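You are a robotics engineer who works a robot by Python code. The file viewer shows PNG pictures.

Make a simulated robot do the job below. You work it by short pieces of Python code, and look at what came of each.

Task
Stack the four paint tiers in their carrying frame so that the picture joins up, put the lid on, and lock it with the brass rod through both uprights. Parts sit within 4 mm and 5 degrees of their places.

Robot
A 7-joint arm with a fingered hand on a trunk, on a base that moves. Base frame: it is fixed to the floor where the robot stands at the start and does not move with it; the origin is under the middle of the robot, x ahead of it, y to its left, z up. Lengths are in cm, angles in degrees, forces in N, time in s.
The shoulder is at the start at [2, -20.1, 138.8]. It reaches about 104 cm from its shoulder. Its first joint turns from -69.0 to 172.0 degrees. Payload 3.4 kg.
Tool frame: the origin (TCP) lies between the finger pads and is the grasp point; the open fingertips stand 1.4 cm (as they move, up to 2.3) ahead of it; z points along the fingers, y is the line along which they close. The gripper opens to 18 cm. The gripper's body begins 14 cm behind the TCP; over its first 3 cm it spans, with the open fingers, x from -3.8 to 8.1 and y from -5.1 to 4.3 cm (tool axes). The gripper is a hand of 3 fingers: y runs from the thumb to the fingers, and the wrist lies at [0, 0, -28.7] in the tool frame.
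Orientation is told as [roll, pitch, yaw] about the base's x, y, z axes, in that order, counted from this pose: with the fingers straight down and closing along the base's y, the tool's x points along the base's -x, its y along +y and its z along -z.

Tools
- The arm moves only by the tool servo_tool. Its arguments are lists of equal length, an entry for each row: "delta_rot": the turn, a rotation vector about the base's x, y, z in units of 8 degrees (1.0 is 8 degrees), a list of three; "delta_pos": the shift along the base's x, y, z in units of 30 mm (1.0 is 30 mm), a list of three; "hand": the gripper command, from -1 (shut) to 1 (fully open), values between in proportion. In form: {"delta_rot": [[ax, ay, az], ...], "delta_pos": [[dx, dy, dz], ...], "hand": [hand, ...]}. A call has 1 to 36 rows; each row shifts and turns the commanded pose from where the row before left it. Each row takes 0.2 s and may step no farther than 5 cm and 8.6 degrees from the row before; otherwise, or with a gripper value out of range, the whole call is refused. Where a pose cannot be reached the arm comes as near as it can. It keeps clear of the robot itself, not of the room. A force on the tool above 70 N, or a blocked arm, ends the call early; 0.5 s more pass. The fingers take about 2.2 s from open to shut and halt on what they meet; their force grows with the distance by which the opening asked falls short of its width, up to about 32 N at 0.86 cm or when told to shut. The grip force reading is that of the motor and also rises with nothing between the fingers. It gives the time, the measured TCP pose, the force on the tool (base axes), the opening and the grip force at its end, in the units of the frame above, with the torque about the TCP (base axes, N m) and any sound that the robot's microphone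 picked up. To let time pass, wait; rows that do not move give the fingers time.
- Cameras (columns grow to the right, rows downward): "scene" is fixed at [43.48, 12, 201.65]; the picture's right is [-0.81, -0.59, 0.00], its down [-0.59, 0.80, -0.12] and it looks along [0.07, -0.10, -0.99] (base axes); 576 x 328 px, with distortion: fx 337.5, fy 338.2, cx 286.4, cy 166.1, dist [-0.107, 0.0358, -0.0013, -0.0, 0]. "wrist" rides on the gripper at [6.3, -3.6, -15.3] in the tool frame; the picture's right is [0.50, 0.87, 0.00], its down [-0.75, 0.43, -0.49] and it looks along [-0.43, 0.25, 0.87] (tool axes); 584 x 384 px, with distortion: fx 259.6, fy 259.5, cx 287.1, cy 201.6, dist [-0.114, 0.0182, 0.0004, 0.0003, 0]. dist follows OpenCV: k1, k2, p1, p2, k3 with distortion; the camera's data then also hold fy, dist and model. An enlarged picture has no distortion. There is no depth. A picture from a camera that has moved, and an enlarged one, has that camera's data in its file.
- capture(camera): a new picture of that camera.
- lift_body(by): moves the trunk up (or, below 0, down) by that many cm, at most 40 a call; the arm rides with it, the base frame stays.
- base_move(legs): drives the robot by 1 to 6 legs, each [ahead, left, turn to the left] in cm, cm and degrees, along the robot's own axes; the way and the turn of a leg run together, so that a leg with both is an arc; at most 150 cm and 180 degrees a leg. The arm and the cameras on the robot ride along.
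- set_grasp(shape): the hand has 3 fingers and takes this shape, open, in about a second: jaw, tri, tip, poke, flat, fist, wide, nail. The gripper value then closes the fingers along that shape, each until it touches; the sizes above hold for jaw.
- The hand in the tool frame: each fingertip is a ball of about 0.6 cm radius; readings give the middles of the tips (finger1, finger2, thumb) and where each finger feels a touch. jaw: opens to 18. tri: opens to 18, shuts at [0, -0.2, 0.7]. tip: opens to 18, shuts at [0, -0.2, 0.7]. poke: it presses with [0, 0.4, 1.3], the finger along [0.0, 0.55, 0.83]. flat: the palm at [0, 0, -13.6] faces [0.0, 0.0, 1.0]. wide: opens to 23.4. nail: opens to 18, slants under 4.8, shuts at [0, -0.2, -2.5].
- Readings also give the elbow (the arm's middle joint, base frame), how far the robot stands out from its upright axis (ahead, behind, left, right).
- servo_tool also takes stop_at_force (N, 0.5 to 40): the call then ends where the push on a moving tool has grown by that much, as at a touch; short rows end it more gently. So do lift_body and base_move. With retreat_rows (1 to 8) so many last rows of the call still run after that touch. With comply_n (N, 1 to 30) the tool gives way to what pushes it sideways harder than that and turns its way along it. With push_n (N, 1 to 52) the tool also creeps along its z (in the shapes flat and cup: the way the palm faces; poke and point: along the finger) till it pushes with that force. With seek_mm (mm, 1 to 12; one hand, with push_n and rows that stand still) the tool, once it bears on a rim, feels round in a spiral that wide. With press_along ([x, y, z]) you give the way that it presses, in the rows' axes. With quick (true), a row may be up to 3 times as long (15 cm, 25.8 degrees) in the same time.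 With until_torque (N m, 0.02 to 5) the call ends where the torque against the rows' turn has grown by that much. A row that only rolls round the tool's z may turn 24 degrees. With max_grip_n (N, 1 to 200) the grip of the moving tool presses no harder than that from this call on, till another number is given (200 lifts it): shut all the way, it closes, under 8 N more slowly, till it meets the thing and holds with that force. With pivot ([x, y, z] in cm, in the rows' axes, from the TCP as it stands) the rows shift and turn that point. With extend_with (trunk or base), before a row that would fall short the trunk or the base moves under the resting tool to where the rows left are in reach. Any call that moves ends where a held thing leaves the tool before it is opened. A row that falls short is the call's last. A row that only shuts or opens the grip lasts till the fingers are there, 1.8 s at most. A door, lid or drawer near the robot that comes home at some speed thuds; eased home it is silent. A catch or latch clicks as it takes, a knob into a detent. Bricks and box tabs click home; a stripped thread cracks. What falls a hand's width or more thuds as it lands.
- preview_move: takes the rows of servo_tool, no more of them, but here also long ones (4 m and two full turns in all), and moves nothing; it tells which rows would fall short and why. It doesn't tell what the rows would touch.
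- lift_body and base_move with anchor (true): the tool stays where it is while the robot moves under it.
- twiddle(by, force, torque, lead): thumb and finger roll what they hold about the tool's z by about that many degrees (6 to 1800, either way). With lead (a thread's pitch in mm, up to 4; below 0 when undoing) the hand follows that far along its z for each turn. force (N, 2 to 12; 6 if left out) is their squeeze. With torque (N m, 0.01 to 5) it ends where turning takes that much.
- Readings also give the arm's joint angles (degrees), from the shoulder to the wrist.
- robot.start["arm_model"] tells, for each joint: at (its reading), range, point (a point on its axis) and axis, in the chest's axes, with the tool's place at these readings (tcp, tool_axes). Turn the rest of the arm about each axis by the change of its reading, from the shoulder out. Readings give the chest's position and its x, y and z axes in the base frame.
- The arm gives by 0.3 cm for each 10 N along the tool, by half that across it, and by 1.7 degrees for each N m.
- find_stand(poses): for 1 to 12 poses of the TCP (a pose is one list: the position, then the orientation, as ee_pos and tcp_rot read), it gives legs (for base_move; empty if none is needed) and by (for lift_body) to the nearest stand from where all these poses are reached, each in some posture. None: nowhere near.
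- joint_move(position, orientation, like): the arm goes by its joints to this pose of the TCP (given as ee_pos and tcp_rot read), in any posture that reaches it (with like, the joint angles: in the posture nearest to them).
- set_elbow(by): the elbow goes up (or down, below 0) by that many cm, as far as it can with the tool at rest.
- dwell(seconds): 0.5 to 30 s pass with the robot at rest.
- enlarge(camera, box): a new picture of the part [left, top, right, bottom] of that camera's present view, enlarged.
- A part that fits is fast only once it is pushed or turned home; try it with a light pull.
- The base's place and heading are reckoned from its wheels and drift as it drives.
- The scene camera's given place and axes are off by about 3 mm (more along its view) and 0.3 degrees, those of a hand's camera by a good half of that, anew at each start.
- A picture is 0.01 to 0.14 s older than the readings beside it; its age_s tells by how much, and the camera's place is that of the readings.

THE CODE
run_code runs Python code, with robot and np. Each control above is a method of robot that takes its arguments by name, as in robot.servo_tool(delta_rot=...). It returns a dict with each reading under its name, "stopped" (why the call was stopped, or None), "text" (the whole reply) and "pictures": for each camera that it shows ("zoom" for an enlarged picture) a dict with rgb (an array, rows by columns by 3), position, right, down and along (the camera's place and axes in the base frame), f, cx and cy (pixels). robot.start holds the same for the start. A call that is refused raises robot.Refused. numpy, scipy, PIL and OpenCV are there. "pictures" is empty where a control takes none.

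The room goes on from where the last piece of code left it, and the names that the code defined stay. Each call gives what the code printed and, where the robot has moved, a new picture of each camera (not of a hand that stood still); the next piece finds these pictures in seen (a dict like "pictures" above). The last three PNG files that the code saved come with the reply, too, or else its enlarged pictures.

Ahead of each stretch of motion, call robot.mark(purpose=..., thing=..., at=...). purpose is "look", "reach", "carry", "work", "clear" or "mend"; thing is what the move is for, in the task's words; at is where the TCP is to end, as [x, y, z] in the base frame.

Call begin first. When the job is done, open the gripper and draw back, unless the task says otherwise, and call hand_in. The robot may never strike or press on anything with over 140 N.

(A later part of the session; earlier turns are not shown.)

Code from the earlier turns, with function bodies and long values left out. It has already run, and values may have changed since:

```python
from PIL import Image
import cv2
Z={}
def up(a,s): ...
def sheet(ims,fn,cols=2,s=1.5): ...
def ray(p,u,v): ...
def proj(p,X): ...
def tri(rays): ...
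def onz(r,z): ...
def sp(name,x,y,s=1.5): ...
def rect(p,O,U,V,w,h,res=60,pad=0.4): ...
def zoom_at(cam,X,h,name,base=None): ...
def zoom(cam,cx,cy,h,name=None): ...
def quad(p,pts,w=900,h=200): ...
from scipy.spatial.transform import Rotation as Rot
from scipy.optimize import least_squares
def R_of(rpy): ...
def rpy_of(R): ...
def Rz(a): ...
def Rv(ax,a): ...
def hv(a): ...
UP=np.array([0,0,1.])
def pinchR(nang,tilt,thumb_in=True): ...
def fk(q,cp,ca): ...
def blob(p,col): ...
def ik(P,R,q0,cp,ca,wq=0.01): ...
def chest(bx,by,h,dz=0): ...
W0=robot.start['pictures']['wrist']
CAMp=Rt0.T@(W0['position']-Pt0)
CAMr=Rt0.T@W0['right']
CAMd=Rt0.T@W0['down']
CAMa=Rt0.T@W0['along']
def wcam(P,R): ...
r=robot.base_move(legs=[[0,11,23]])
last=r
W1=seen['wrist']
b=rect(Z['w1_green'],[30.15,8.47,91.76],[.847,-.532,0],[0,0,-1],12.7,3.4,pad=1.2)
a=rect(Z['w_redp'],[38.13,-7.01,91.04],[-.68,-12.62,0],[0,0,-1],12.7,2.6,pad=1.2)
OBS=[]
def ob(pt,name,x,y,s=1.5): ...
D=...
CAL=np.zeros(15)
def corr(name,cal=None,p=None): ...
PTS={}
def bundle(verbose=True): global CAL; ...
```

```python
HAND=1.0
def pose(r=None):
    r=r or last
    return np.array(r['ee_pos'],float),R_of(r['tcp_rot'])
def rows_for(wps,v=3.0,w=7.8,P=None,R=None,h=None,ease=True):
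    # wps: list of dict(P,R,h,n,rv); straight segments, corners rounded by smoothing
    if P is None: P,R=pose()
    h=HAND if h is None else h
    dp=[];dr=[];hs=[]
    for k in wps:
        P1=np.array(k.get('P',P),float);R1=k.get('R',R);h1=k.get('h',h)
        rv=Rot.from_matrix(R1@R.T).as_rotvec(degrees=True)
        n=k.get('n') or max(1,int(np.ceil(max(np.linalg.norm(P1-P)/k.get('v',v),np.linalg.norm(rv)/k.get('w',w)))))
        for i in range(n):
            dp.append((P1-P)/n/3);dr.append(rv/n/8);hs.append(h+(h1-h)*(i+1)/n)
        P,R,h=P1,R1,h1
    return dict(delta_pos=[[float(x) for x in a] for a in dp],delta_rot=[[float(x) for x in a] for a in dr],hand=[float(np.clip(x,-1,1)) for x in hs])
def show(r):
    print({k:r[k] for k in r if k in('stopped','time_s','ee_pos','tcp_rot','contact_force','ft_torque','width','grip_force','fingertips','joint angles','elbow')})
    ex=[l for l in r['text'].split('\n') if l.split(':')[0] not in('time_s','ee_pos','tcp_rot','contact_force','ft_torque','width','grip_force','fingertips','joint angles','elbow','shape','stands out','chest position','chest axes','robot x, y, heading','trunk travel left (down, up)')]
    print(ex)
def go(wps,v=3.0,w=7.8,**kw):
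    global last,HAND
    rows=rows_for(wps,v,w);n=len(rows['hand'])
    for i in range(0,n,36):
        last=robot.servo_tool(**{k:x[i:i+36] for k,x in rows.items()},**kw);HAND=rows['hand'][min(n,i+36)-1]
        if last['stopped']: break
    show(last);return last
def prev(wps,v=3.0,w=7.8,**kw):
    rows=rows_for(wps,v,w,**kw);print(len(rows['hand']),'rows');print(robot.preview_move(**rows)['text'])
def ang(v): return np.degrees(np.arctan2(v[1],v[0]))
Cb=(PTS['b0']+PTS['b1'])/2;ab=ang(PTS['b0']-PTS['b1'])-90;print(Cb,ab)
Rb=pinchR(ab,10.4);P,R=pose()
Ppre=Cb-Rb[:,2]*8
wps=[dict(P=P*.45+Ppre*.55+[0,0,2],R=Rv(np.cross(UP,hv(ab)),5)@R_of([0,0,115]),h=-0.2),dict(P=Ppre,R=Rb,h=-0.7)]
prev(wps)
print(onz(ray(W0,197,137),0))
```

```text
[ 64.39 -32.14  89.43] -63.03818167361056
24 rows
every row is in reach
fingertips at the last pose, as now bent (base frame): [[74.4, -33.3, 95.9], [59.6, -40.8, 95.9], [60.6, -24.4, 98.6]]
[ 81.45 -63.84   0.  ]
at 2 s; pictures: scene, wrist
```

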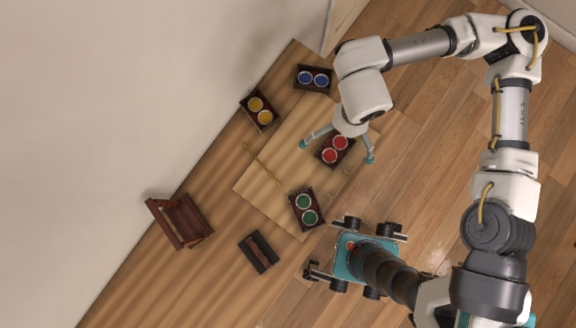

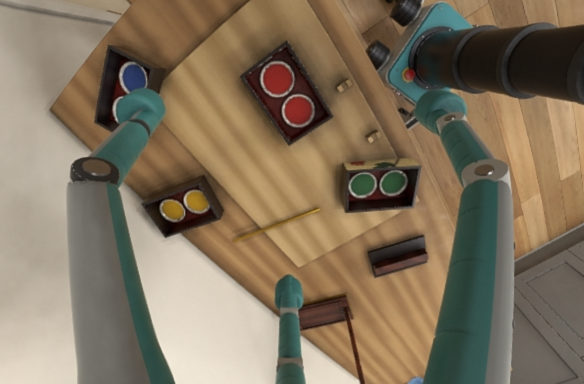

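```python
robot.mark(purpose='reach',thing='blue paint tier (bottom of the picture)',at=[float(x) for x in Ppre])
go(wps)
print(Ppre,rpy_of(Rb))
```

```text
{'stopped': None, 'time_s': 8.2, 'ee_pos': [64.97, -32.91, 97.44], 'tcp_rot': [-10.7, 0.2, -153.1], 'contact_force': [-0.3, -0.3, -0.2], 'ft_torque': [-0.01, -0.02, 0.02], 'width': 2.83, 'grip_force': 0.1, 'fingertips': [[1.73, 0.97, 0.69], [-1.82, 1.04, 0.7], [0.0, -2.03, 0.69]], 'joint angles': [36.8, 74.4, -37.1, 49.4, -91.2, 87.9, -124.1], 'elbow': [31.49, -36.57, 130.42]}
["joints allow a turn about the tool's z of: [290.0, -40.0]"]
[ 65.05 -33.42  97.3 ] [ -10.4     0.   -153.04]
at 8 s; pictures: scene, wrist
```

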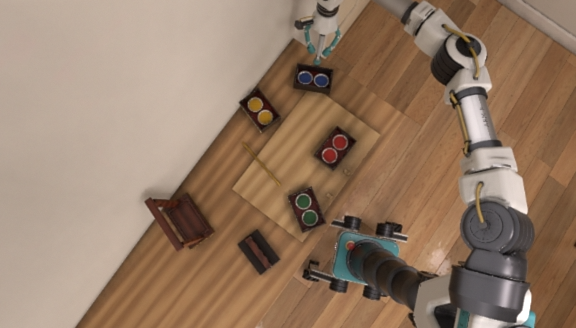

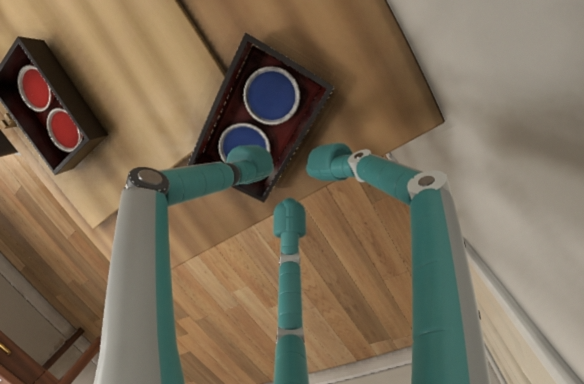

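```python
Z['W2']=seen['wrist']
zoom('wrist',290,185,130,'w2_f');zoom('wrist',262,118,180,'w2_blue');zoom('wrist',55,105,150,'w2_red');zoom('wrist',425,130,80,'w2_tc')
sheet([Z[k]['rgb'] for k in ['w2_f','w2_blue','w2_red','w2_tc']],'a.png')
zoom('scene',318,40,62,'s2_h')
sheet([Z['s2_h']['rgb']],'b.png',cols=1,s=3)
P,R=pose();p=corr('w2_f');im=up(p['rgb'],3).copy()
for t in last['fingertips']:
    X=P+R@np.array(t);u,v=proj(p,X)[0];d=(X-p['position'])@p['along']
    cv2.circle(im,(int(u*3+1),int(v*3+1)),int(3*p['f']*.6/d),(255,255,0),1)
    for k in (1,2,3):
        u2,v2=proj(p,X-R[:,2]*k)[0];cv2.circle(im,(int(u2*3+1),int(v2*3+1)),3,(255,0,0),-1)
Image.fromarray(im).save('c.png')
```

```text
at 8 s; pictures: a.png, b.png, c.png
```

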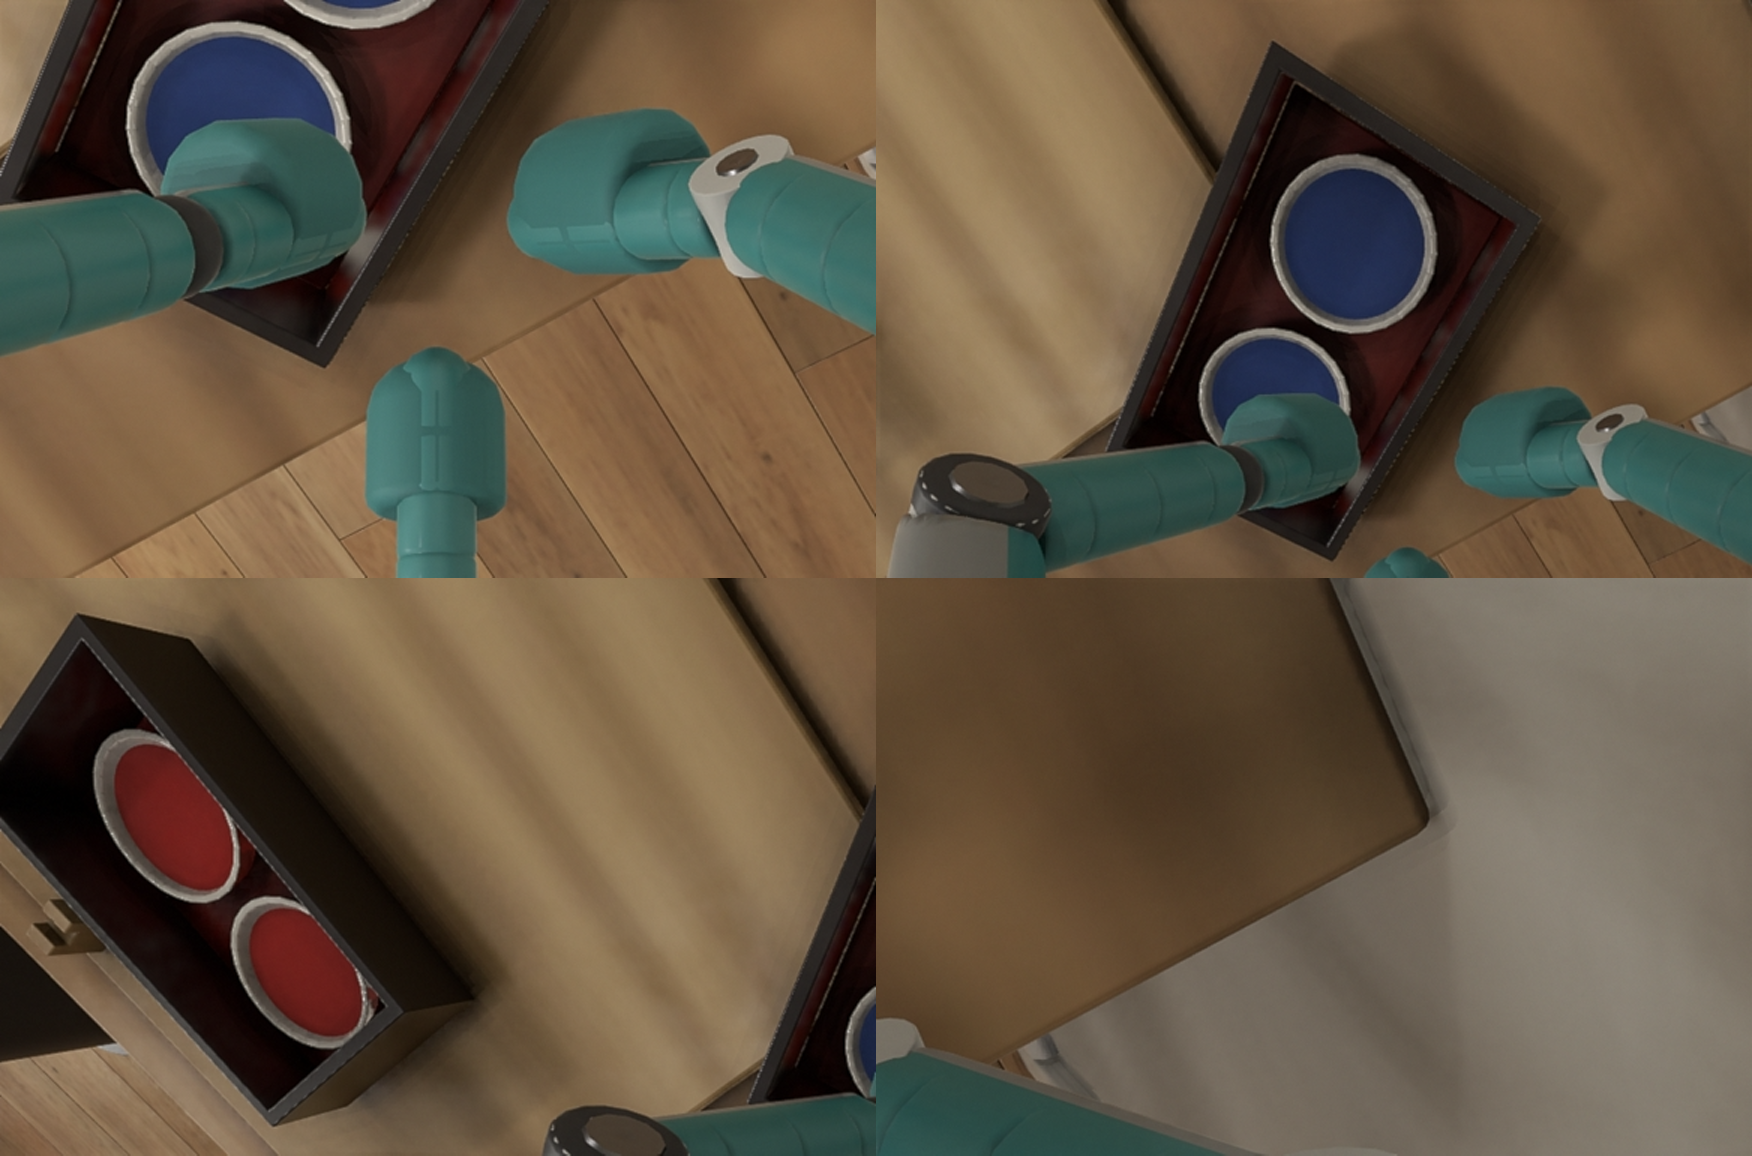

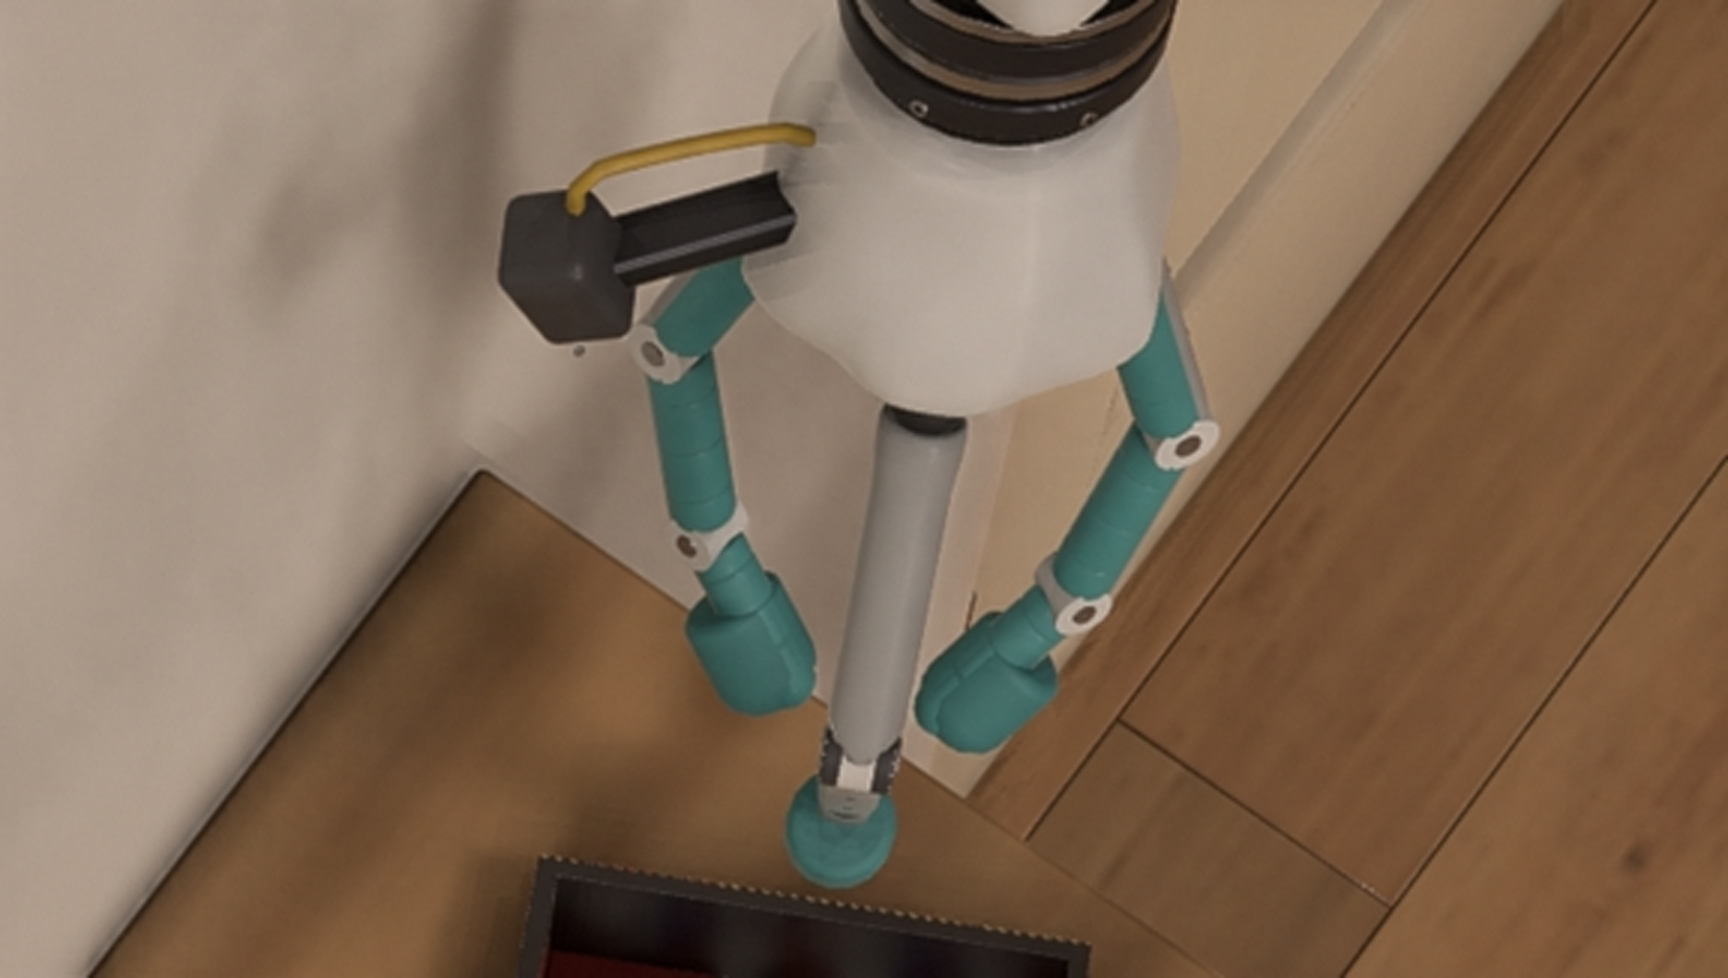

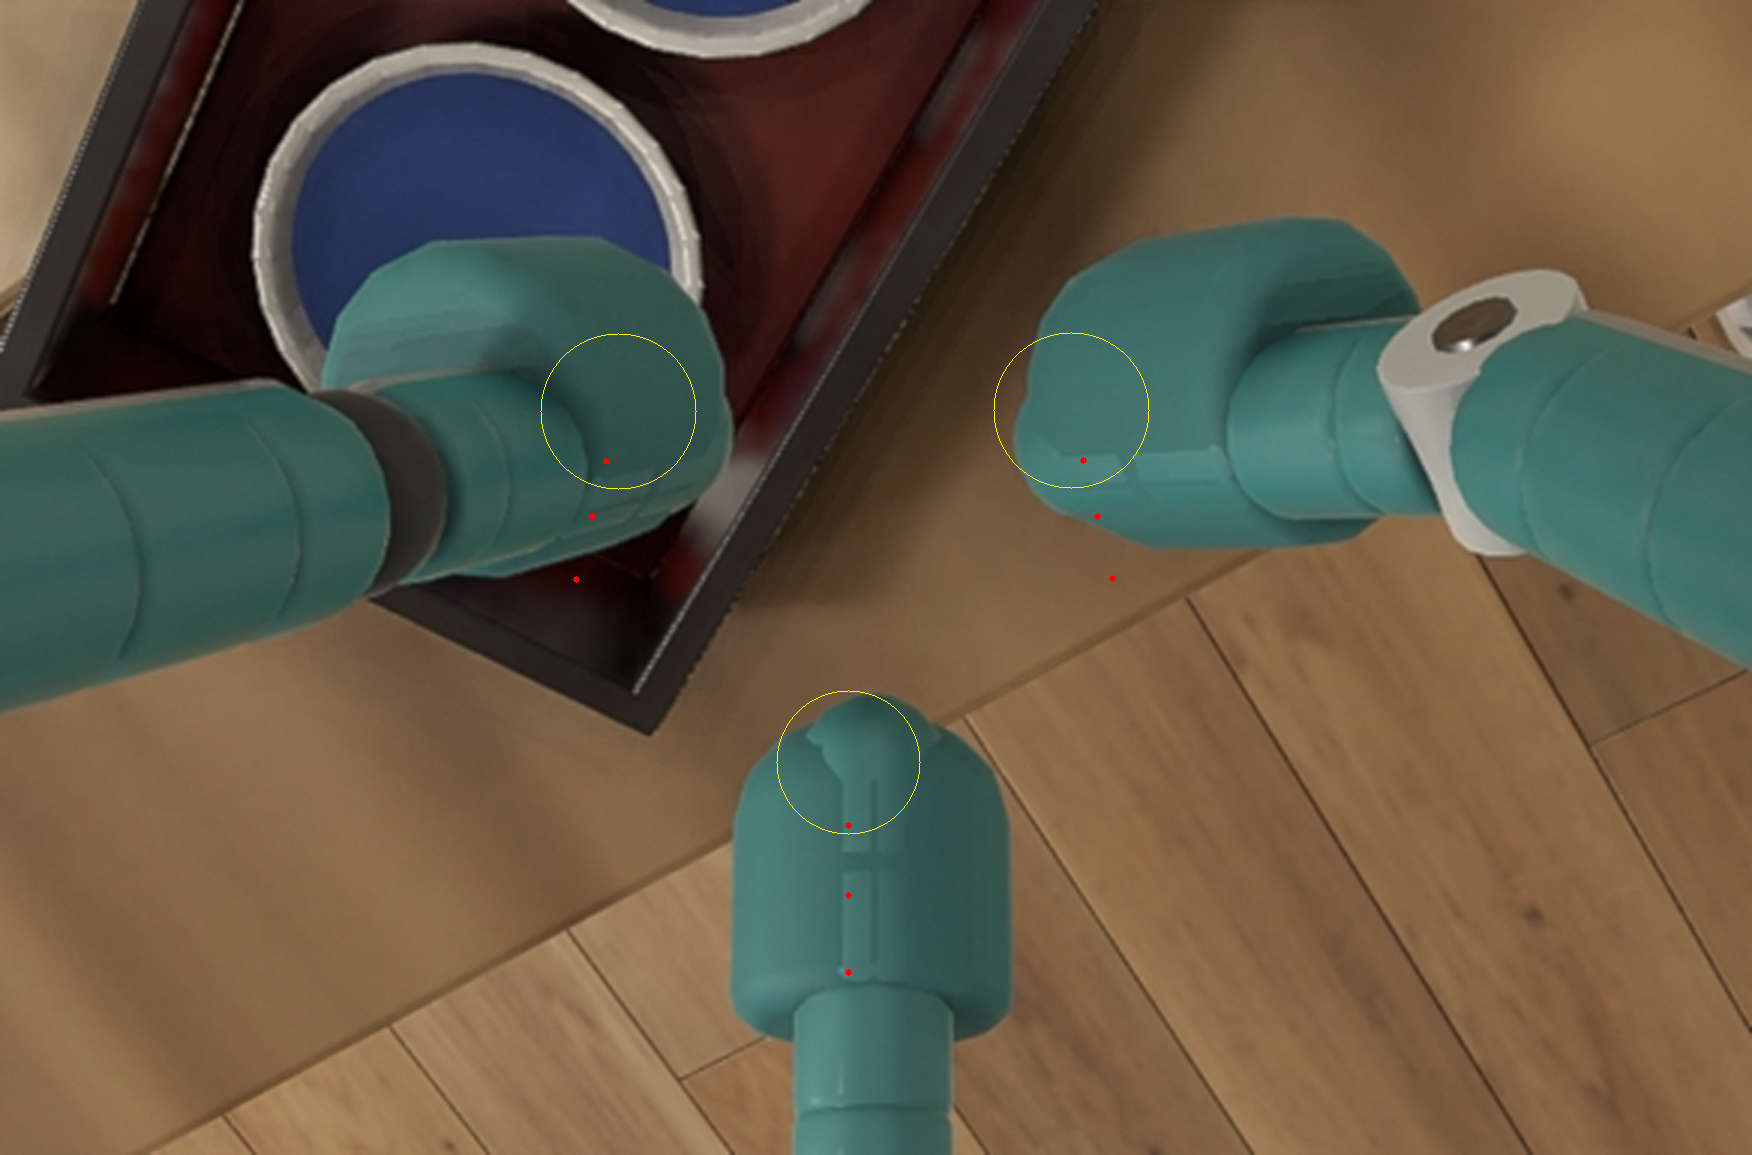

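```python
for k,n,xy in [('b3','w2_blue',(1273,41)),('b0','w2_blue',(1541,217)),('b1','w2_blue',(1333,560)),('r0','w2_red',(79,613)),('r3','w2_red',(402,1011)),('r2','w2_red',(271,1126)),('tc','w2_tc',(1432,824))]: ob(k,n,*xy)
OBS[:]=[o for o in OBS if not(o[0]=='r2' and o[1]=='s_red')]
# fingertip balls as fixed points in the tool frame are checked separately
bundle()
P,R=pose()
def totool(ry): return R.T@(ry[0]-P),R.T@ry[1]
def onfinger(ry,a,off):
    o,d=totool(ry);n=hv(a-90) if a==30 else hv(a+90)
    t=(off-o@n)/(d@n);X=o+t*d;return round(X@hv(a),2),round(X[2],2)
pf=corr('w2_f');pw=corr('W2')
print('f1 distal hub',onfinger(ray(pf,1474/3,325/3),30,.7))
print('f1 knee hub',onfinger(ray(pw,427,180),30,.8),'thumb knee hub',onfinger(ray(pw,148,178),-90,.8))
print('f1 tip ball',onfinger(ray(pf,1092/3,437/3),30,0),'thumb ball',onfinger(ray(pf,655/3,437/3),-90,0))
print('f1 strip',onfinger(ray(pf,1080/3,478/3),30,0),onfinger(ray(pf,1228/3,470/3),30,0))
print('f1 prox far',onfinger(ray(pw,447,380),30,0),'thumb',onfinger(ray(pw,137,380),-90,0))
print(tri([sp('w2_blue',1354,243),sp('s_blue',360,244)]))
```

```text
cal [ -0.31 -27.28 -28.65  -0.63   1.8   -0.46  -7.76   1.39   0.11   1.93   0.12  -0.09   6.93  12.14   0.99] rms 1.527303109041216
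  outlier bc s_bc 0.12
  outlier tc s_tc 0.12
  outlier tc w1_blue 0.42
  outlier r2 w1_red 1.19
  outlier r3 w1_red 3.75
  outlier b0 w2_blue 2.06
  outlier b1 w2_blue 4.01
  outlier r0 w2_red 11.43
  outlier r3 w2_red 6.12
  outlier r2 w2_red 11.18
  outlier tc w2_tc 6.15
  outlier b0 w_blue 0.19
  outlier b3 w_blue 0.16
  outlier r0 w_red 0.18
  outlier r1 w_red 0.13
  outlier r2 w_red 7.4
  outlier r3 w_red 7.02
b0 [ 64.02 -28.01 107.01]
b1 [ 57.35 -31.53 107.06]
b2 [ 55.21 -27.24 107.81]
b3 [ 62.05 -23.81 107.48]
bb1 [ 57.09 -31.27 105.35]
bb2 [ 54.98 -26.96 106.11]
bc [ 41.61 -26.61 105.71]
bc2 [ 59.2    0.52 104.75]
f_rimA [ 57.88   9.67 105.06]
f_rimB [ 65.21   7.43 104.78]
f_rimC [ 66.65  12.23 104.73]
f_trA [ 56.58   9.53 104.15]
f_trD [ 58.38  15.25 104.16]
g0 [ 46.8   -9.26 107.72]
g1 [ 49.41  -4.98 107.53]
g2 [ 42.86  -1.02 107.68]
g3 [ 40.28  -5.31 107.89]
gb0 [ 46.8   -9.24 105.41]
k0 [ 50.57   5.69 106.23]
k1 [ 43.77   7.66 106.26]
k2 [ 44.06   8.78 106.22]
k3 [ 50.89   6.82 106.2 ]
l0 [ 50.34   3.82 105.04]
l1 [ 42.98   5.88 105.14]
l2 [ 44.28  10.64 104.95]
l3 [ 51.62   8.6  104.88]
r0 [ 49.86 -22.06 107.58]
r1 [ 44.88 -21.99 107.59]
r2 [ 43.96 -12.52  95.73]
r3 [ 50.01 -16.04  99.29]
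rodF [ 63.38  -8.31 105.09]
rodN [ 51.84  -5.88 105.32]
tc [ 68.55 -32.91 104.8 ]
y0 [ 59.98 -16.89 106.87]
y1 [ 61.32 -12.19 106.77]
y2 [ 68.65 -14.16 106.66]
y3 [ 67.3  -18.96 106.88]
yb0 [ 59.96 -16.93 104.85]
yb1 [ 61.29 -12.16 104.76]
f1 distal hub (np.float64(-1.81), np.float64(4.06))
f1 knee hub (np.float64(0.18), np.float64(-3.55)) thumb knee hub (np.float64(9.9), np.float64(-15.2))
f1 tip ball (np.float64(-5.69), np.float64(8.03)) thumb ball (np.float64(9.3), np.float64(-12.41))
f1 strip (np.float64(-5.94), np.float64(7.08)) (np.float64(-4.43), np.float64(5.35))
f1 prox far (np.float64(-3.57), np.float64(-12.31)) thumb (np.float64(9.66), np.float64(-15.4))
(array([ 65.13, -27.47,  89.35]), np.float64(0.5499335788746458))
at 8 s; pictures: none, as the robot has not moved
```

```python
OBS[:]=[o for o in OBS if o[1]!='w2_red']
for k,n,xy in [('r3','w2_red',(79,613)),('r0','w2_red',(402,1011)),('r1','w2_red',(271,1126))]: ob(k,n,*xy)
CAL=np.zeros(15);PTS.clear();bundle()
pf=corr('w2_f');pw=corr('W2')
print('f1 distal hub',onfinger(ray(pf,1474/3,325/3),30,.7))
print('f1 knee hub',onfinger(ray(pw,427,180),30,.8),'thumb knee hub',onfinger(ray(pw,148,178),-90,.8))
print('f1 tip ball',onfinger(ray(pf,1092/3,437/3),30,0),'thumb ball',onfinger(ray(pf,655/3,437/3),-90,0))
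print('f1 strip',onfinger(ray(pf,1080/3,478/3),30,0),onfinger(ray(pf,1228/3,470/3),30,0))
print('f1 prox far',onfinger(ray(pw,447,380),30,0),'thumb',onfinger(ray(pw,137,380),-90,0))
def cp_(name,x,y,s=1.5):
    p=corr(name);H,W=p['rgb'].shape[:2];H=int(round(H*s));W=int(round(W*s))
    return ray(p,((x%W)+.5)/s-.5,((y%H)+.5)/s-.5)
print(tri([cp_('w2_blue',1354,243),cp_('s_blue',360,244)]))
```

```text
cal [ 0.04 -0.05 -0.33  0.12 -0.15 -0.25 -0.25  0.04 -0.    0.35  0.03 -0.09 -0.1   0.21  0.71] rms 0.021510407111085136
b0 [ 70.37 -29.27  89.39]
b1 [ 58.89 -35.14  89.4 ]
b2 [ 55.16 -27.81  90.89]
b3 [ 66.61 -21.94  91.  ]
bb1 [ 58.56 -34.62  86.38]
bb2 [ 54.86 -27.29  87.96]
bc [ 32.14 -26.57  86.59]
bc2 [62.06 19.14 86.84]
f_rimA [59.83 34.55 87.56]
f_rimB [72.27 30.77 87.31]
f_rimC [74.72 38.86 87.42]
f_trA [57.68 34.33 85.99]
f_trD [60.71 43.96 86.29]
g0 [40.95  2.62 91.08]
g1 [45.38  9.81 91.02]
g2 [34.38 16.5  91.08]
g3 [30.02  9.29 91.13]
gb0 [40.99  2.68 87.23]
k0 [47.46 27.81 89.16]
k1 [36.   31.1  89.13]
k2 [36.49 32.98 89.11]
k3 [48.   29.71 89.17]
l0 [47.11 24.7  87.08]
l1 [34.71 28.15 87.15]
l2 [36.92 36.13 87.08]
l3 [49.28 32.74 87.06]
r0 [ 46.12 -19.14  90.26]
r1 [ 37.71 -18.89  90.24]
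r2 [38.12 -5.99 90.16]
r3 [46.49 -6.29 90.19]
rodF [69.1   4.2  87.28]
rodN [49.57  8.38 87.33]
tc [ 78.19 -37.6   85.9 ]
y0 [ 63.25 -10.33  89.91]
y1 [65.53 -2.38 89.97]
y2 [77.97 -5.75 89.88]
y3 [ 75.71 -13.87  89.82]
yb0 [ 63.31 -10.33  86.46]
yb1 [65.57 -2.28 86.52]
f1 distal hub (np.float64(4.42), np.float64(-2.73))
f1 knee hub (np.float64(5.79), np.float64(-7.46)) thumb knee hub (np.float64(6.11), np.float64(-7.62))
f1 tip ball (np.float64(1.86), np.float64(0.24)) thumb ball (np.float64(1.91), np.float64(0.19))
f1 strip (np.float64(1.69), np.float64(-0.35)) (np.float64(2.7), np.float64(-1.42))
f1 prox far (np.float64(3.45), np.float64(-13.01)) thumb (np.float64(3.67), np.float64(-13.04))
(array([ 65.22, -26.84,  88.6 ]), np.float64(0.04871243846000027))
at 8 s; pictures: none, as the robot has not moved
```

```python
PIN=np.array([0,-0.38,0.7])
def tierframe(a,b,c,d):
    # a,b: ends of the picture wall's top edge (left,right seen from outside); c,d: back corners (behind b, behind a)
    ex=(b-a)+(c-d);ex/=np.linalg.norm(ex);ey=(d-a)+(c-b);ey-=ex*(ey@ex);ey/=np.linalg.norm(ey)
    return (a+b+c+d)/4,np.stack([ex,ey,np.cross(ex,ey)],1)
Cblue,Tblue=tierframe(PTS['b1'],PTS['b0'],PTS['b3'],PTS['b2']);print(Cblue,Tblue,ang(Tblue[:,0]))
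HW=4.16
def grasp_for(C,T,tilt=10,depth=1.0,thumb_in=True,dx=0):
    R=T@pinchR(-90,tilt,thumb_in)
    X=C+T@np.array([dx,-HW+0.225,-depth])
    return X-R@PIN,R
Pg,Rg=grasp_for(Cblue,Tblue);print(Pg,rpy_of(Rg))
robot.mark(purpose='reach',thing='blue paint tier',at=[float(x) for x in Pg])
go([dict(P=Pg+Tblue[:,2]*2.6,R=Rg,h=-0.72)],v=1.5,w=3)
print(pose()[0]-(Pg+Tblue[:,2]*2.6))
go([dict(P=Pg,R=Rg)],v=0.7,stop_at_force=4)
print(pose()[0]-Pg)
zoom('wrist',290,185,200,'w3');sheet([Z['w3']['rgb']],'a.png',cols=1,s=2.5)
```

```text
[ 62.76 -28.54  90.17] [[ 0.89 -0.45  0.08]
 [ 0.46  0.87 -0.17]
 [ 0.    0.18  0.98]] 27.109327302241436
[ 64.71 -32.35  88.98] [ -20.64    0.22 -152.89]
{'stopped': None, 'time_s': 9.9, 'ee_pos': [65.13, -33.12, 91.56], 'tcp_rot': [-20.8, 0.1, -152.9], 'contact_force': [0.0, -0.4, 1.0], 'ft_torque': [0.01, -0.02, 0.02], 'width': 2.34, 'grip_force': 0.1, 'fingertips': [[1.75, 1.01, 0.81], [-1.63, 1.01, 0.72], [0.03, -1.91, 0.76]], 'joint angles': [47.5, 61.6, -39.3, 19.6, -94.7, 92.3, -142.9], 'elbow': [36.03, -30.22, 127.31]}
["joints allow a turn about the tool's z of: [310.0, -20.0]"]
[ 0.21 -0.34  0.02]
{'stopped': None, 'time_s': 12.4, 'ee_pos': [64.54, -31.97, 89.06], 'tcp_rot': [-20.8, 0.1, -152.9], 'contact_force': [0.7, 0.1, 0.8], 'ft_torque': [-0.03, -0.01, 0.0], 'width': 2.34, 'grip_force': 0.0, 'fingertips': [[1.75, 1.01, 0.81], [-1.63, 1.01, 0.72], [0.03, -1.91, 0.76]], 'joint angles': [43.4, 61.0, -38.4, 21.8, -92.8, 89.8, -141.7], 'elbow': [35.52, -30.28, 125.64]}
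["joints allow a turn about the tool's z of: [310.0, -30.0]"]
[-0.17  0.38  0.08]
at 12 s; pictures: scene, wrist, a.png
```

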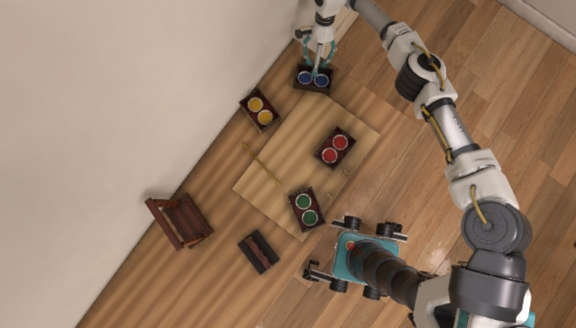

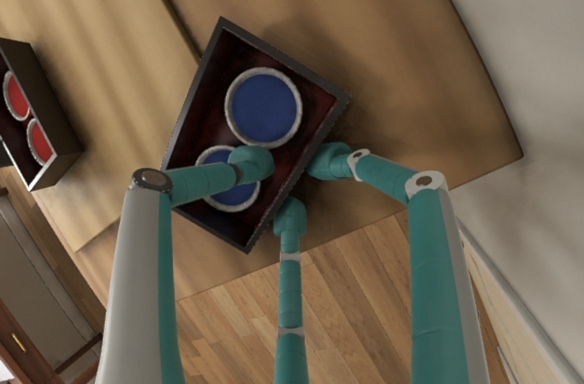

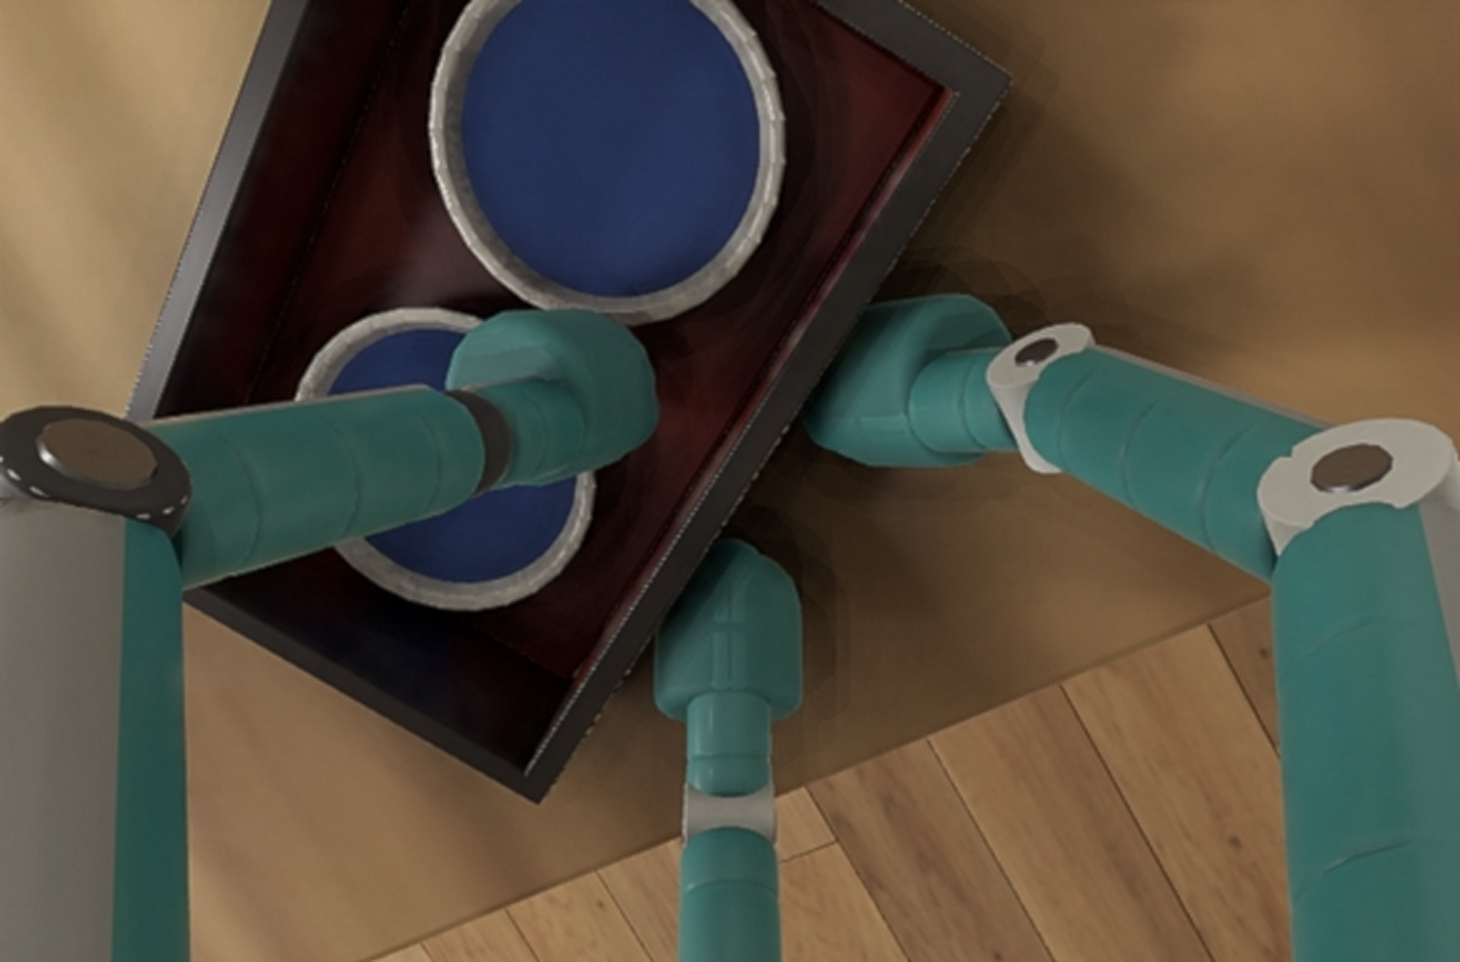

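```python
print(last['text'])
c=robot.capture(camera='wrist');print(c.keys());p=c['pictures']['wrist']
def tool_from_cam(p):
    A=np.stack([p['right'],p['down'],p['along']],1);B=np.stack([CAMr,CAMd,CAMa],1)
    R=A@np.linalg.inv(B);return p['position']-R@CAMp,R
print(tool_from_cam(p)[0],rpy_of(tool_from_cam(p)[1]))
p=corr('w3');im=up(p['rgb'],2.5).copy()
for k in ['b0','b1','b2','b3']:
    u,v=proj(p,PTS[k])[0];cv2.circle(im,(int((u+.5)*2.5),int((v+.5)*2.5)),4,(255,255,0),-1)
Image.fromarray(im).save('a.png')
P,R=pose();print(R.T@(PTS['b0']-P),R.T@(PTS['b1']-P))
```

```text
time_s: 12.4
ee_pos: [64.54, -31.97, 89.06]
tcp_rot: [-20.8, 0.1, -152.9]
contact_force: [0.7, 0.1, 0.8]
ft_torque: [-0.03, -0.01, 0.0]
width: 2.34
grip_force: 0.0
shape: jaw
fingertips: [[1.75, 1.01, 0.81], [-1.63, 1.01, 0.72], [0.03, -1.91, 0.76]]
joint angles: [43.4, 61.0, -38.4, 21.8, -92.8, 89.8, -141.7]
elbow: [35.52, -30.28, 125.64]
joints allow a turn about the tool's z of: [310.0, -30.0]
trunk travel left (down, up): [-49.4, 4.9]
robot x, y, heading: [-2.13, 10.58, 23.8]
stands out: [52.3, 28.7, 27.0, 86.2]
chest position: [-1.53, 9.9, 138.78]
chest axes: [[0.9133, 0.4072, -0.0037], [-0.4072, 0.9133, 0.007], [0.0062, -0.0049, 1.0]]
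dict_keys(['stopped', 'text', 'taken', 'pictures'])
[ 64.49 -31.9   88.98] [ -20.75    0.18 -152.88]
[ 6.42  0.12 -0.39] [-6.48  0.11 -0.42]
at 12 s; pictures: a.png
```

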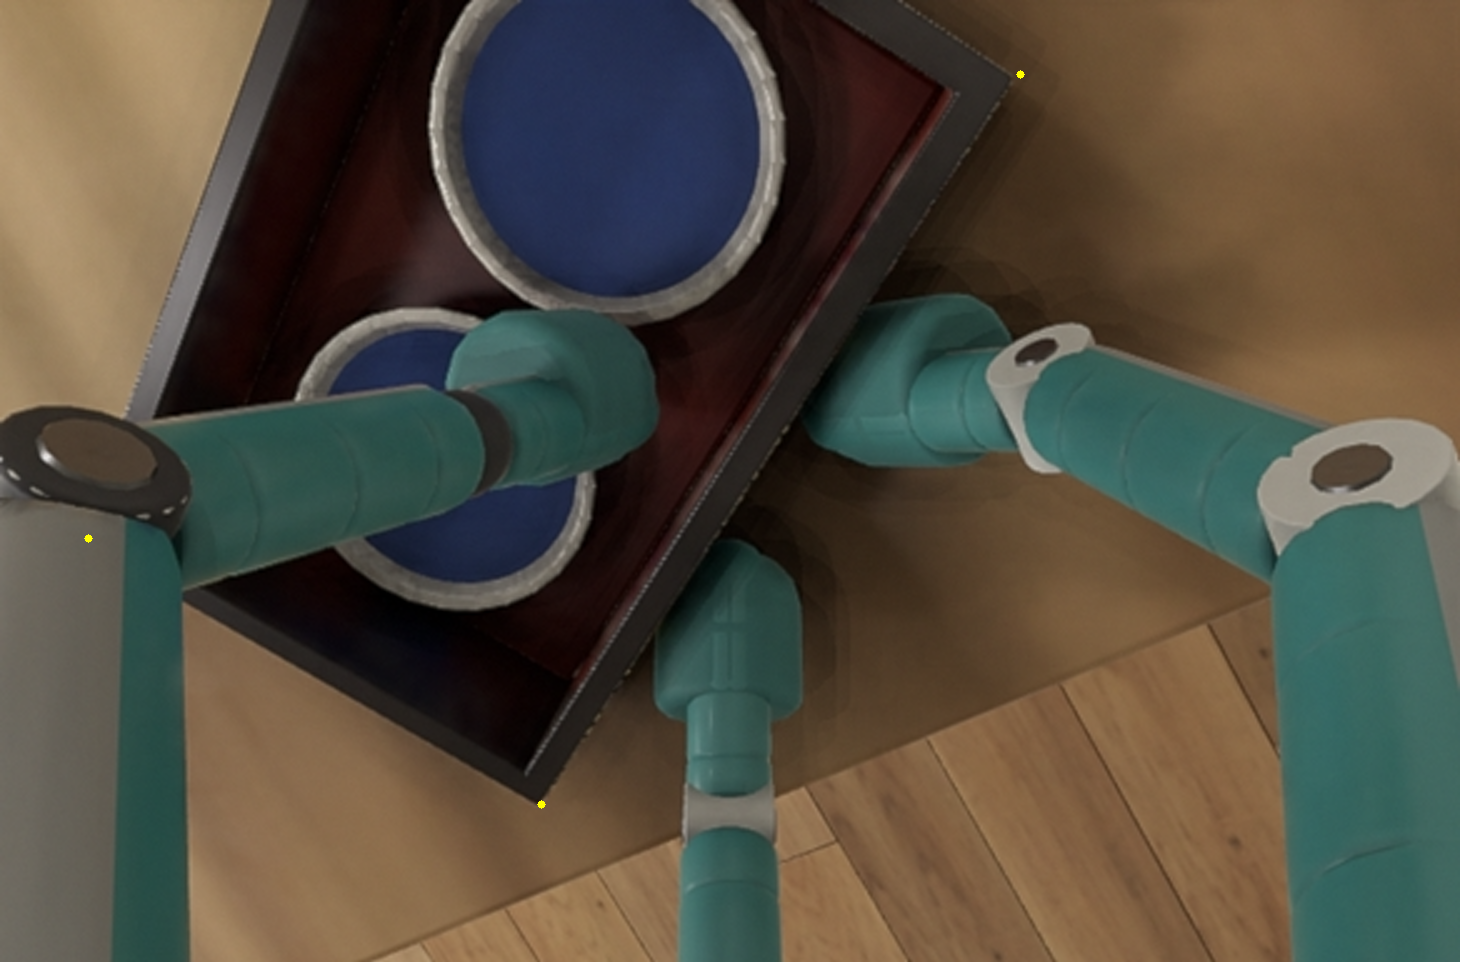

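```python
CMD=list(pose())
def go(wps,v=3.0,w=7.8,quiet=False,**kw):
    global last,HAND,CMD
    rows=rows_for(wps,v,w,P=CMD[0],R=CMD[1]);n=len(rows['hand'])
    for i in range(0,n,36):
        last=robot.servo_tool(**{k:x[i:i+36] for k,x in rows.items()},**kw);HAND=rows['hand'][min(n,i+36)-1]
        if last['stopped']: break
    if last['stopped']: CMD=list(pose())
    else:
        for k in wps: CMD=[np.array(k.get('P',CMD[0]),float),k.get('R',CMD[1])]
    if not quiet: show(last)
    P,R=pose();print('err',P-CMD[0],Rot.from_matrix(R@CMD[1].T).as_rotvec(degrees=True))
    return last
def prev(wps,v=3.0,w=7.8):
    rows=rows_for(wps,v,w,P=CMD[0],R=CMD[1]);print(len(rows['hand']),'rows');print(robot.preview_move(**{k:x[:36] for k,x in rows.items()})['text'])
robot.mark(purpose='reach',thing='blue paint tier (pinch its picture wall)',at=[float(x) for x in Pg])
go([dict(P=Pg+[-0.03,0.07,0],h=-0.8,n=2),dict(h=-1,n=1),dict(n=3)])
if last['width']>0.3:
    robot.mark(purpose='carry',thing='blue paint tier',at=[float(x) for x in Pg+[-1,2,4]])
    go([dict(P=Pg+[0,0,1.2],n=3),dict(P=Pg+[-1,2,4],R=pinchR(-63,15),n=4)])
zoom('wrist',265,140,260,'w4');zoom('scene',313,70,56,'s4');sheet([Z['w4']['rgb'],Z['s4']['rgb']],'a.png')
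```

```text
{'stopped': None, 'time_s': 14.8, 'ee_pos': [64.66, -32.41, 88.93], 'tcp_rot': [-20.6, 0.1, -152.9], 'contact_force': [0.0, 0.0, -0.3], 'ft_torque': [-0.06, 0.0, -0.01], 'width': 0.66, 'grip_force': 32.4, 'fingertips': [[0.24, 0.21, 0.64], [-0.43, 0.27, 0.7], [-0.01, -0.89, 0.52]], 'joint angles': [45.3, 60.1, -39.0, 18.8, -93.8, 89.8, -143.4], 'elbow': [36.18, -29.56, 125.61]}
['mean force: [0.09, 0.04, 0.13]', 'touch: [-, -, [-0.01, -0.6, 0.46]]', "joints allow a turn about the tool's z of: [310.0, -20.0]"]
err [-0.02 -0.13 -0.05] [-0.18 -0.09 -0.  ]
{'stopped': None, 'time_s': 17.7, 'ee_pos': [63.64, -30.52, 92.82], 'tcp_rot': [-14.9, 0.1, -152.7], 'contact_force': [-0.9, 1.1, -1.0], 'ft_torque': [-0.04, -0.05, 0.01], 'width': 0.66, 'grip_force': 32.8, 'fingertips': [[0.24, 0.21, 0.64], [-0.43, 0.27, 0.7], [-0.01, -0.89, 0.52]], 'joint angles': [32.7, 71.0, -36.4, 47.3, -88.4, 85.8, -125.8], 'elbow': [31.51, -35.4, 128.24]}
['touch: [-, -, [-0.03, -0.66, 0.5]]', "joints allow a turn about the tool's z of: [300.0, -40.0]"]
err [-0.07 -0.17 -0.16] [-0.04 -0.13  0.3 ]
at 18 s; pictures: scene, wrist, a.png
```

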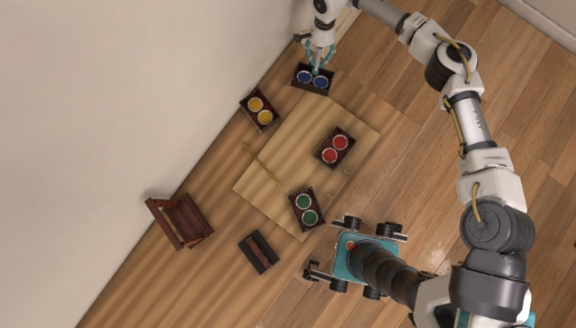

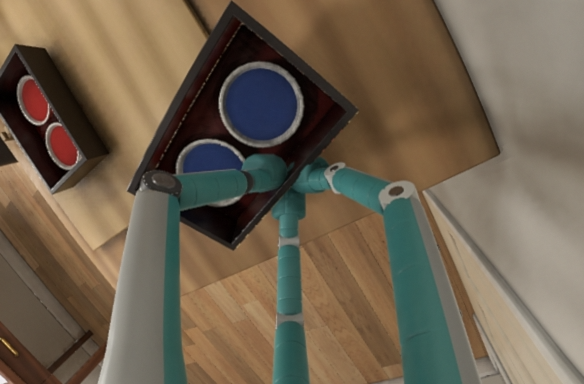

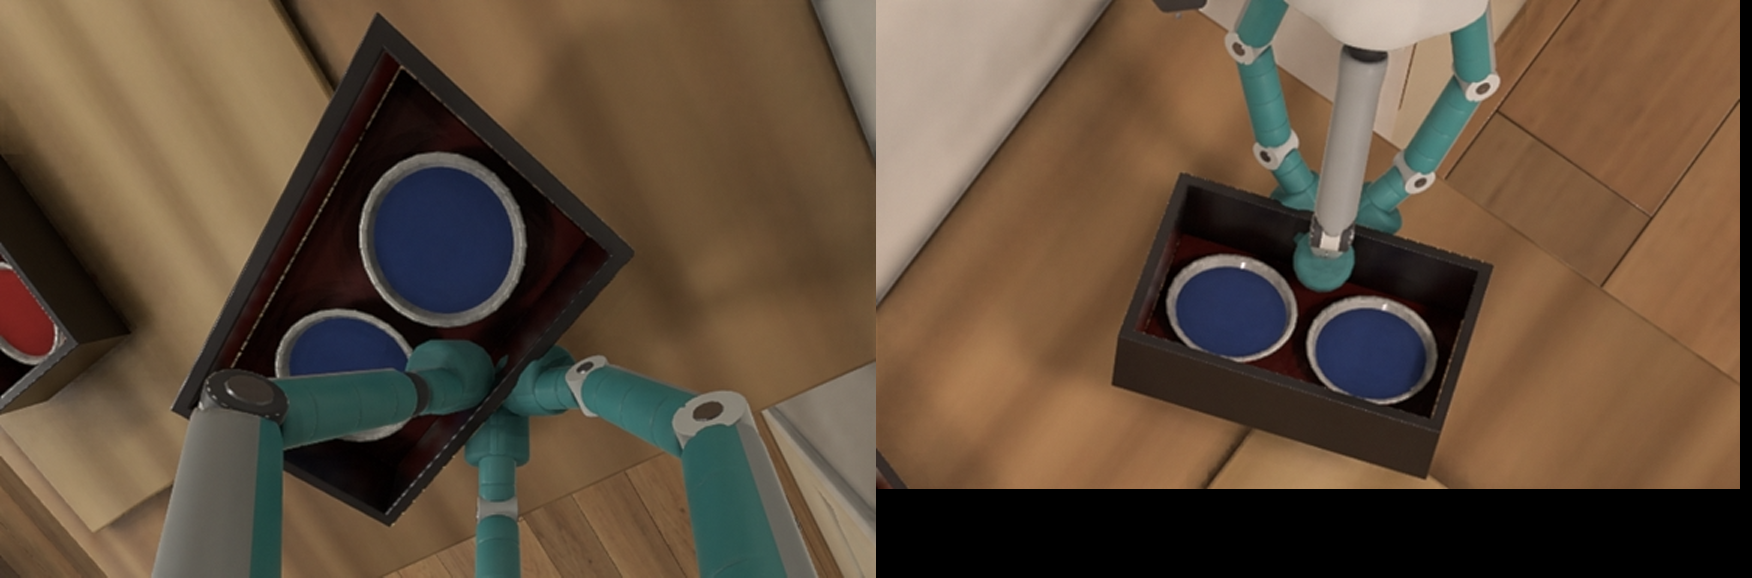

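```python
def cam(name):
    # calibrated camera; names starting with 's' are scene pictures, 'w_' start wrist pictures
    return corr(name)
def px(x,y,ox=0,oy=0,s=1.5): return ((x-ox+.5)/s-.5,(y-oy+.5)/s-.5)
HL=6.45
def corners(h): 
    return {'0':[HL,-HW,0],'1':[-HL,-HW,0],'2':[-HL,HW,0],'3':[HL,HW,0],'b0':[HL,-HW,-h],'b1':[-HL,-HW,-h],'b2':[-HL,HW,-h],'b3':[HL,HW,-h]}
def fitpose(obs,C0,T0,h=3.05,model=None,ws=1.0):
    M=model or corners(h)
    def f(x):
        T=Rot.from_rotvec(x[3:]).as_matrix()@T0;res=[]
        for n,k,uv in obs:
            p=cam(n);X=x[:3]+T@np.array(M[k],float)
            res+=list((proj(p,X)[0]-uv)/p['f']*np.linalg.norm(X-p['position'])*(ws if n.startswith('s') else 1))
        return res
    s=least_squares(f,np.r_[C0,0,0,0]);T=Rot.from_rotvec(s.x[3:]).as_matrix()@T0
    print('fit rms',np.sqrt(np.mean(s.fun**2)).round(3),'max',np.abs(s.fun).max().round(3))
    return s.x[:3],T
def descr(C,T): return 'C %s yaw %.1f  far-up %.1f  right-up %.1f'%(C,ang(T[:,0]),np.degrees(np.arcsin(T[2,1])),np.degrees(np.arcsin(T[2,0])))
ow=[('w4','3',px(378,12)),('w4','0',px(634,254)),('w4','1',px(390,526)),('w4','2',px(172,410))]
os_=[('s4',k,px(*xy,ox=876)) for k,xy in {'0':(1182,172),'1':(1493,265),'2':(1440,432),'3':(1119,333),'b3':(1112,384),'b2':(1427,478)}.items()]
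P,R=pose()
for o in (ow,os_,ow+os_):
    C,T=fitpose(o,Cblue+[-1,2,4],Tblue);print(descr(C,T),'in tool',R.T@(C-P));print(R.T@T)
print('pinch point in tier frame',T.T@(P+R@PIN-C))
```

```text
fit rms 0.029 max 0.05
C [ 62.16 -26.93  94.75] yaw 18.7  far-up 17.2  right-up -0.0 in tool [ 0.33 -4.23 -0.87]
[[ 0.99  0.14 -0.04]
 [ 0.15 -0.99  0.04]
 [-0.04 -0.04 -1.  ]]
fit rms 0.032 max 0.058
C [ 62.12 -26.88  94.63] yaw 18.8  far-up 16.4  right-up -1.2 in tool [ 0.33 -4.27 -0.74]
[[ 0.99  0.15 -0.02]
 [ 0.15 -0.99  0.03]
 [-0.02 -0.03 -1.  ]]
fit rms 0.042 max 0.087
C [ 62.13 -26.88  94.65] yaw 18.9  far-up 16.6  right-up -0.8 in tool [ 0.33 -4.26 -0.76]
[[ 0.99  0.14 -0.03]
 [ 0.14 -0.99  0.03]
 [-0.02 -0.03 -1.  ]]
pinch point in tier frame [ 0.2  -3.94 -1.34]
at 18 s; pictures: none, as the robot has not moved
```

```python
HELD=(R.T@(C-P),R.T@T)
FC=np.array([67.28,36.7,87.4]);FA=-16.9
def tool_for(C,T):
    R=T@HELD[1].T;return C-R@HELD[0],R
def tierT(yaw,farup=0,rightup=0): return Rz(yaw)@Rv([1,0,0],farup)@Rv([0,-1,0],rightup)
def FP(x,y,z): return FC+Rz(FA)@np.array([x,y,z])
Pp,Rp=tool_for(FP(0,-10.5,3.05+2.6),tierT(FA,8));print(Pp,rpy_of(Rp))
c=wcam(Pp,Rp);print(proj(c,[FP(x,y,0) for x in(-6.5,6.5) for y in(-4.2,4.2)]).round(0))
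Rm=Rot.from_rotvec(Rot.from_matrix(Rp@CMD[1].T).as_rotvec()*.3).as_matrix()@CMD[1]
Rm2=Rot.from_rotvec(Rot.from_matrix(Rp@CMD[1].T).as_rotvec()*.85).as_matrix()@CMD[1]
wps=[dict(P=[63,-27,95.5],R=Rot.from_rotvec(Rot.from_matrix(Rp@CMD[1].T).as_rotvec()*.1).as_matrix()@CMD[1],n=3),dict(P=[62.5,-18,97.5],R=Rm,n=4),dict(P=[62.5,12,96.5],R=Rm2,n=11),dict(P=Pp+[0,-2,.6],R=Rp,n=4),dict(P=Pp,n=2)]
prev(wps)
```

```text
[63.28 22.59 91.83] [ -6.28  -0.41 171.48]
[[148. 144.]
 [ 69.  85.]
 [229.  -2.]
 [129. -80.]]
24 rows
every row is in reach
fingertips at the last pose, as now bent (base frame): [[63.4, 22.3, 91.1], [62.8, 22.5, 91.1], [63.4, 23.5, 91.4]]
at 18 s; pictures: scene, wrist
```

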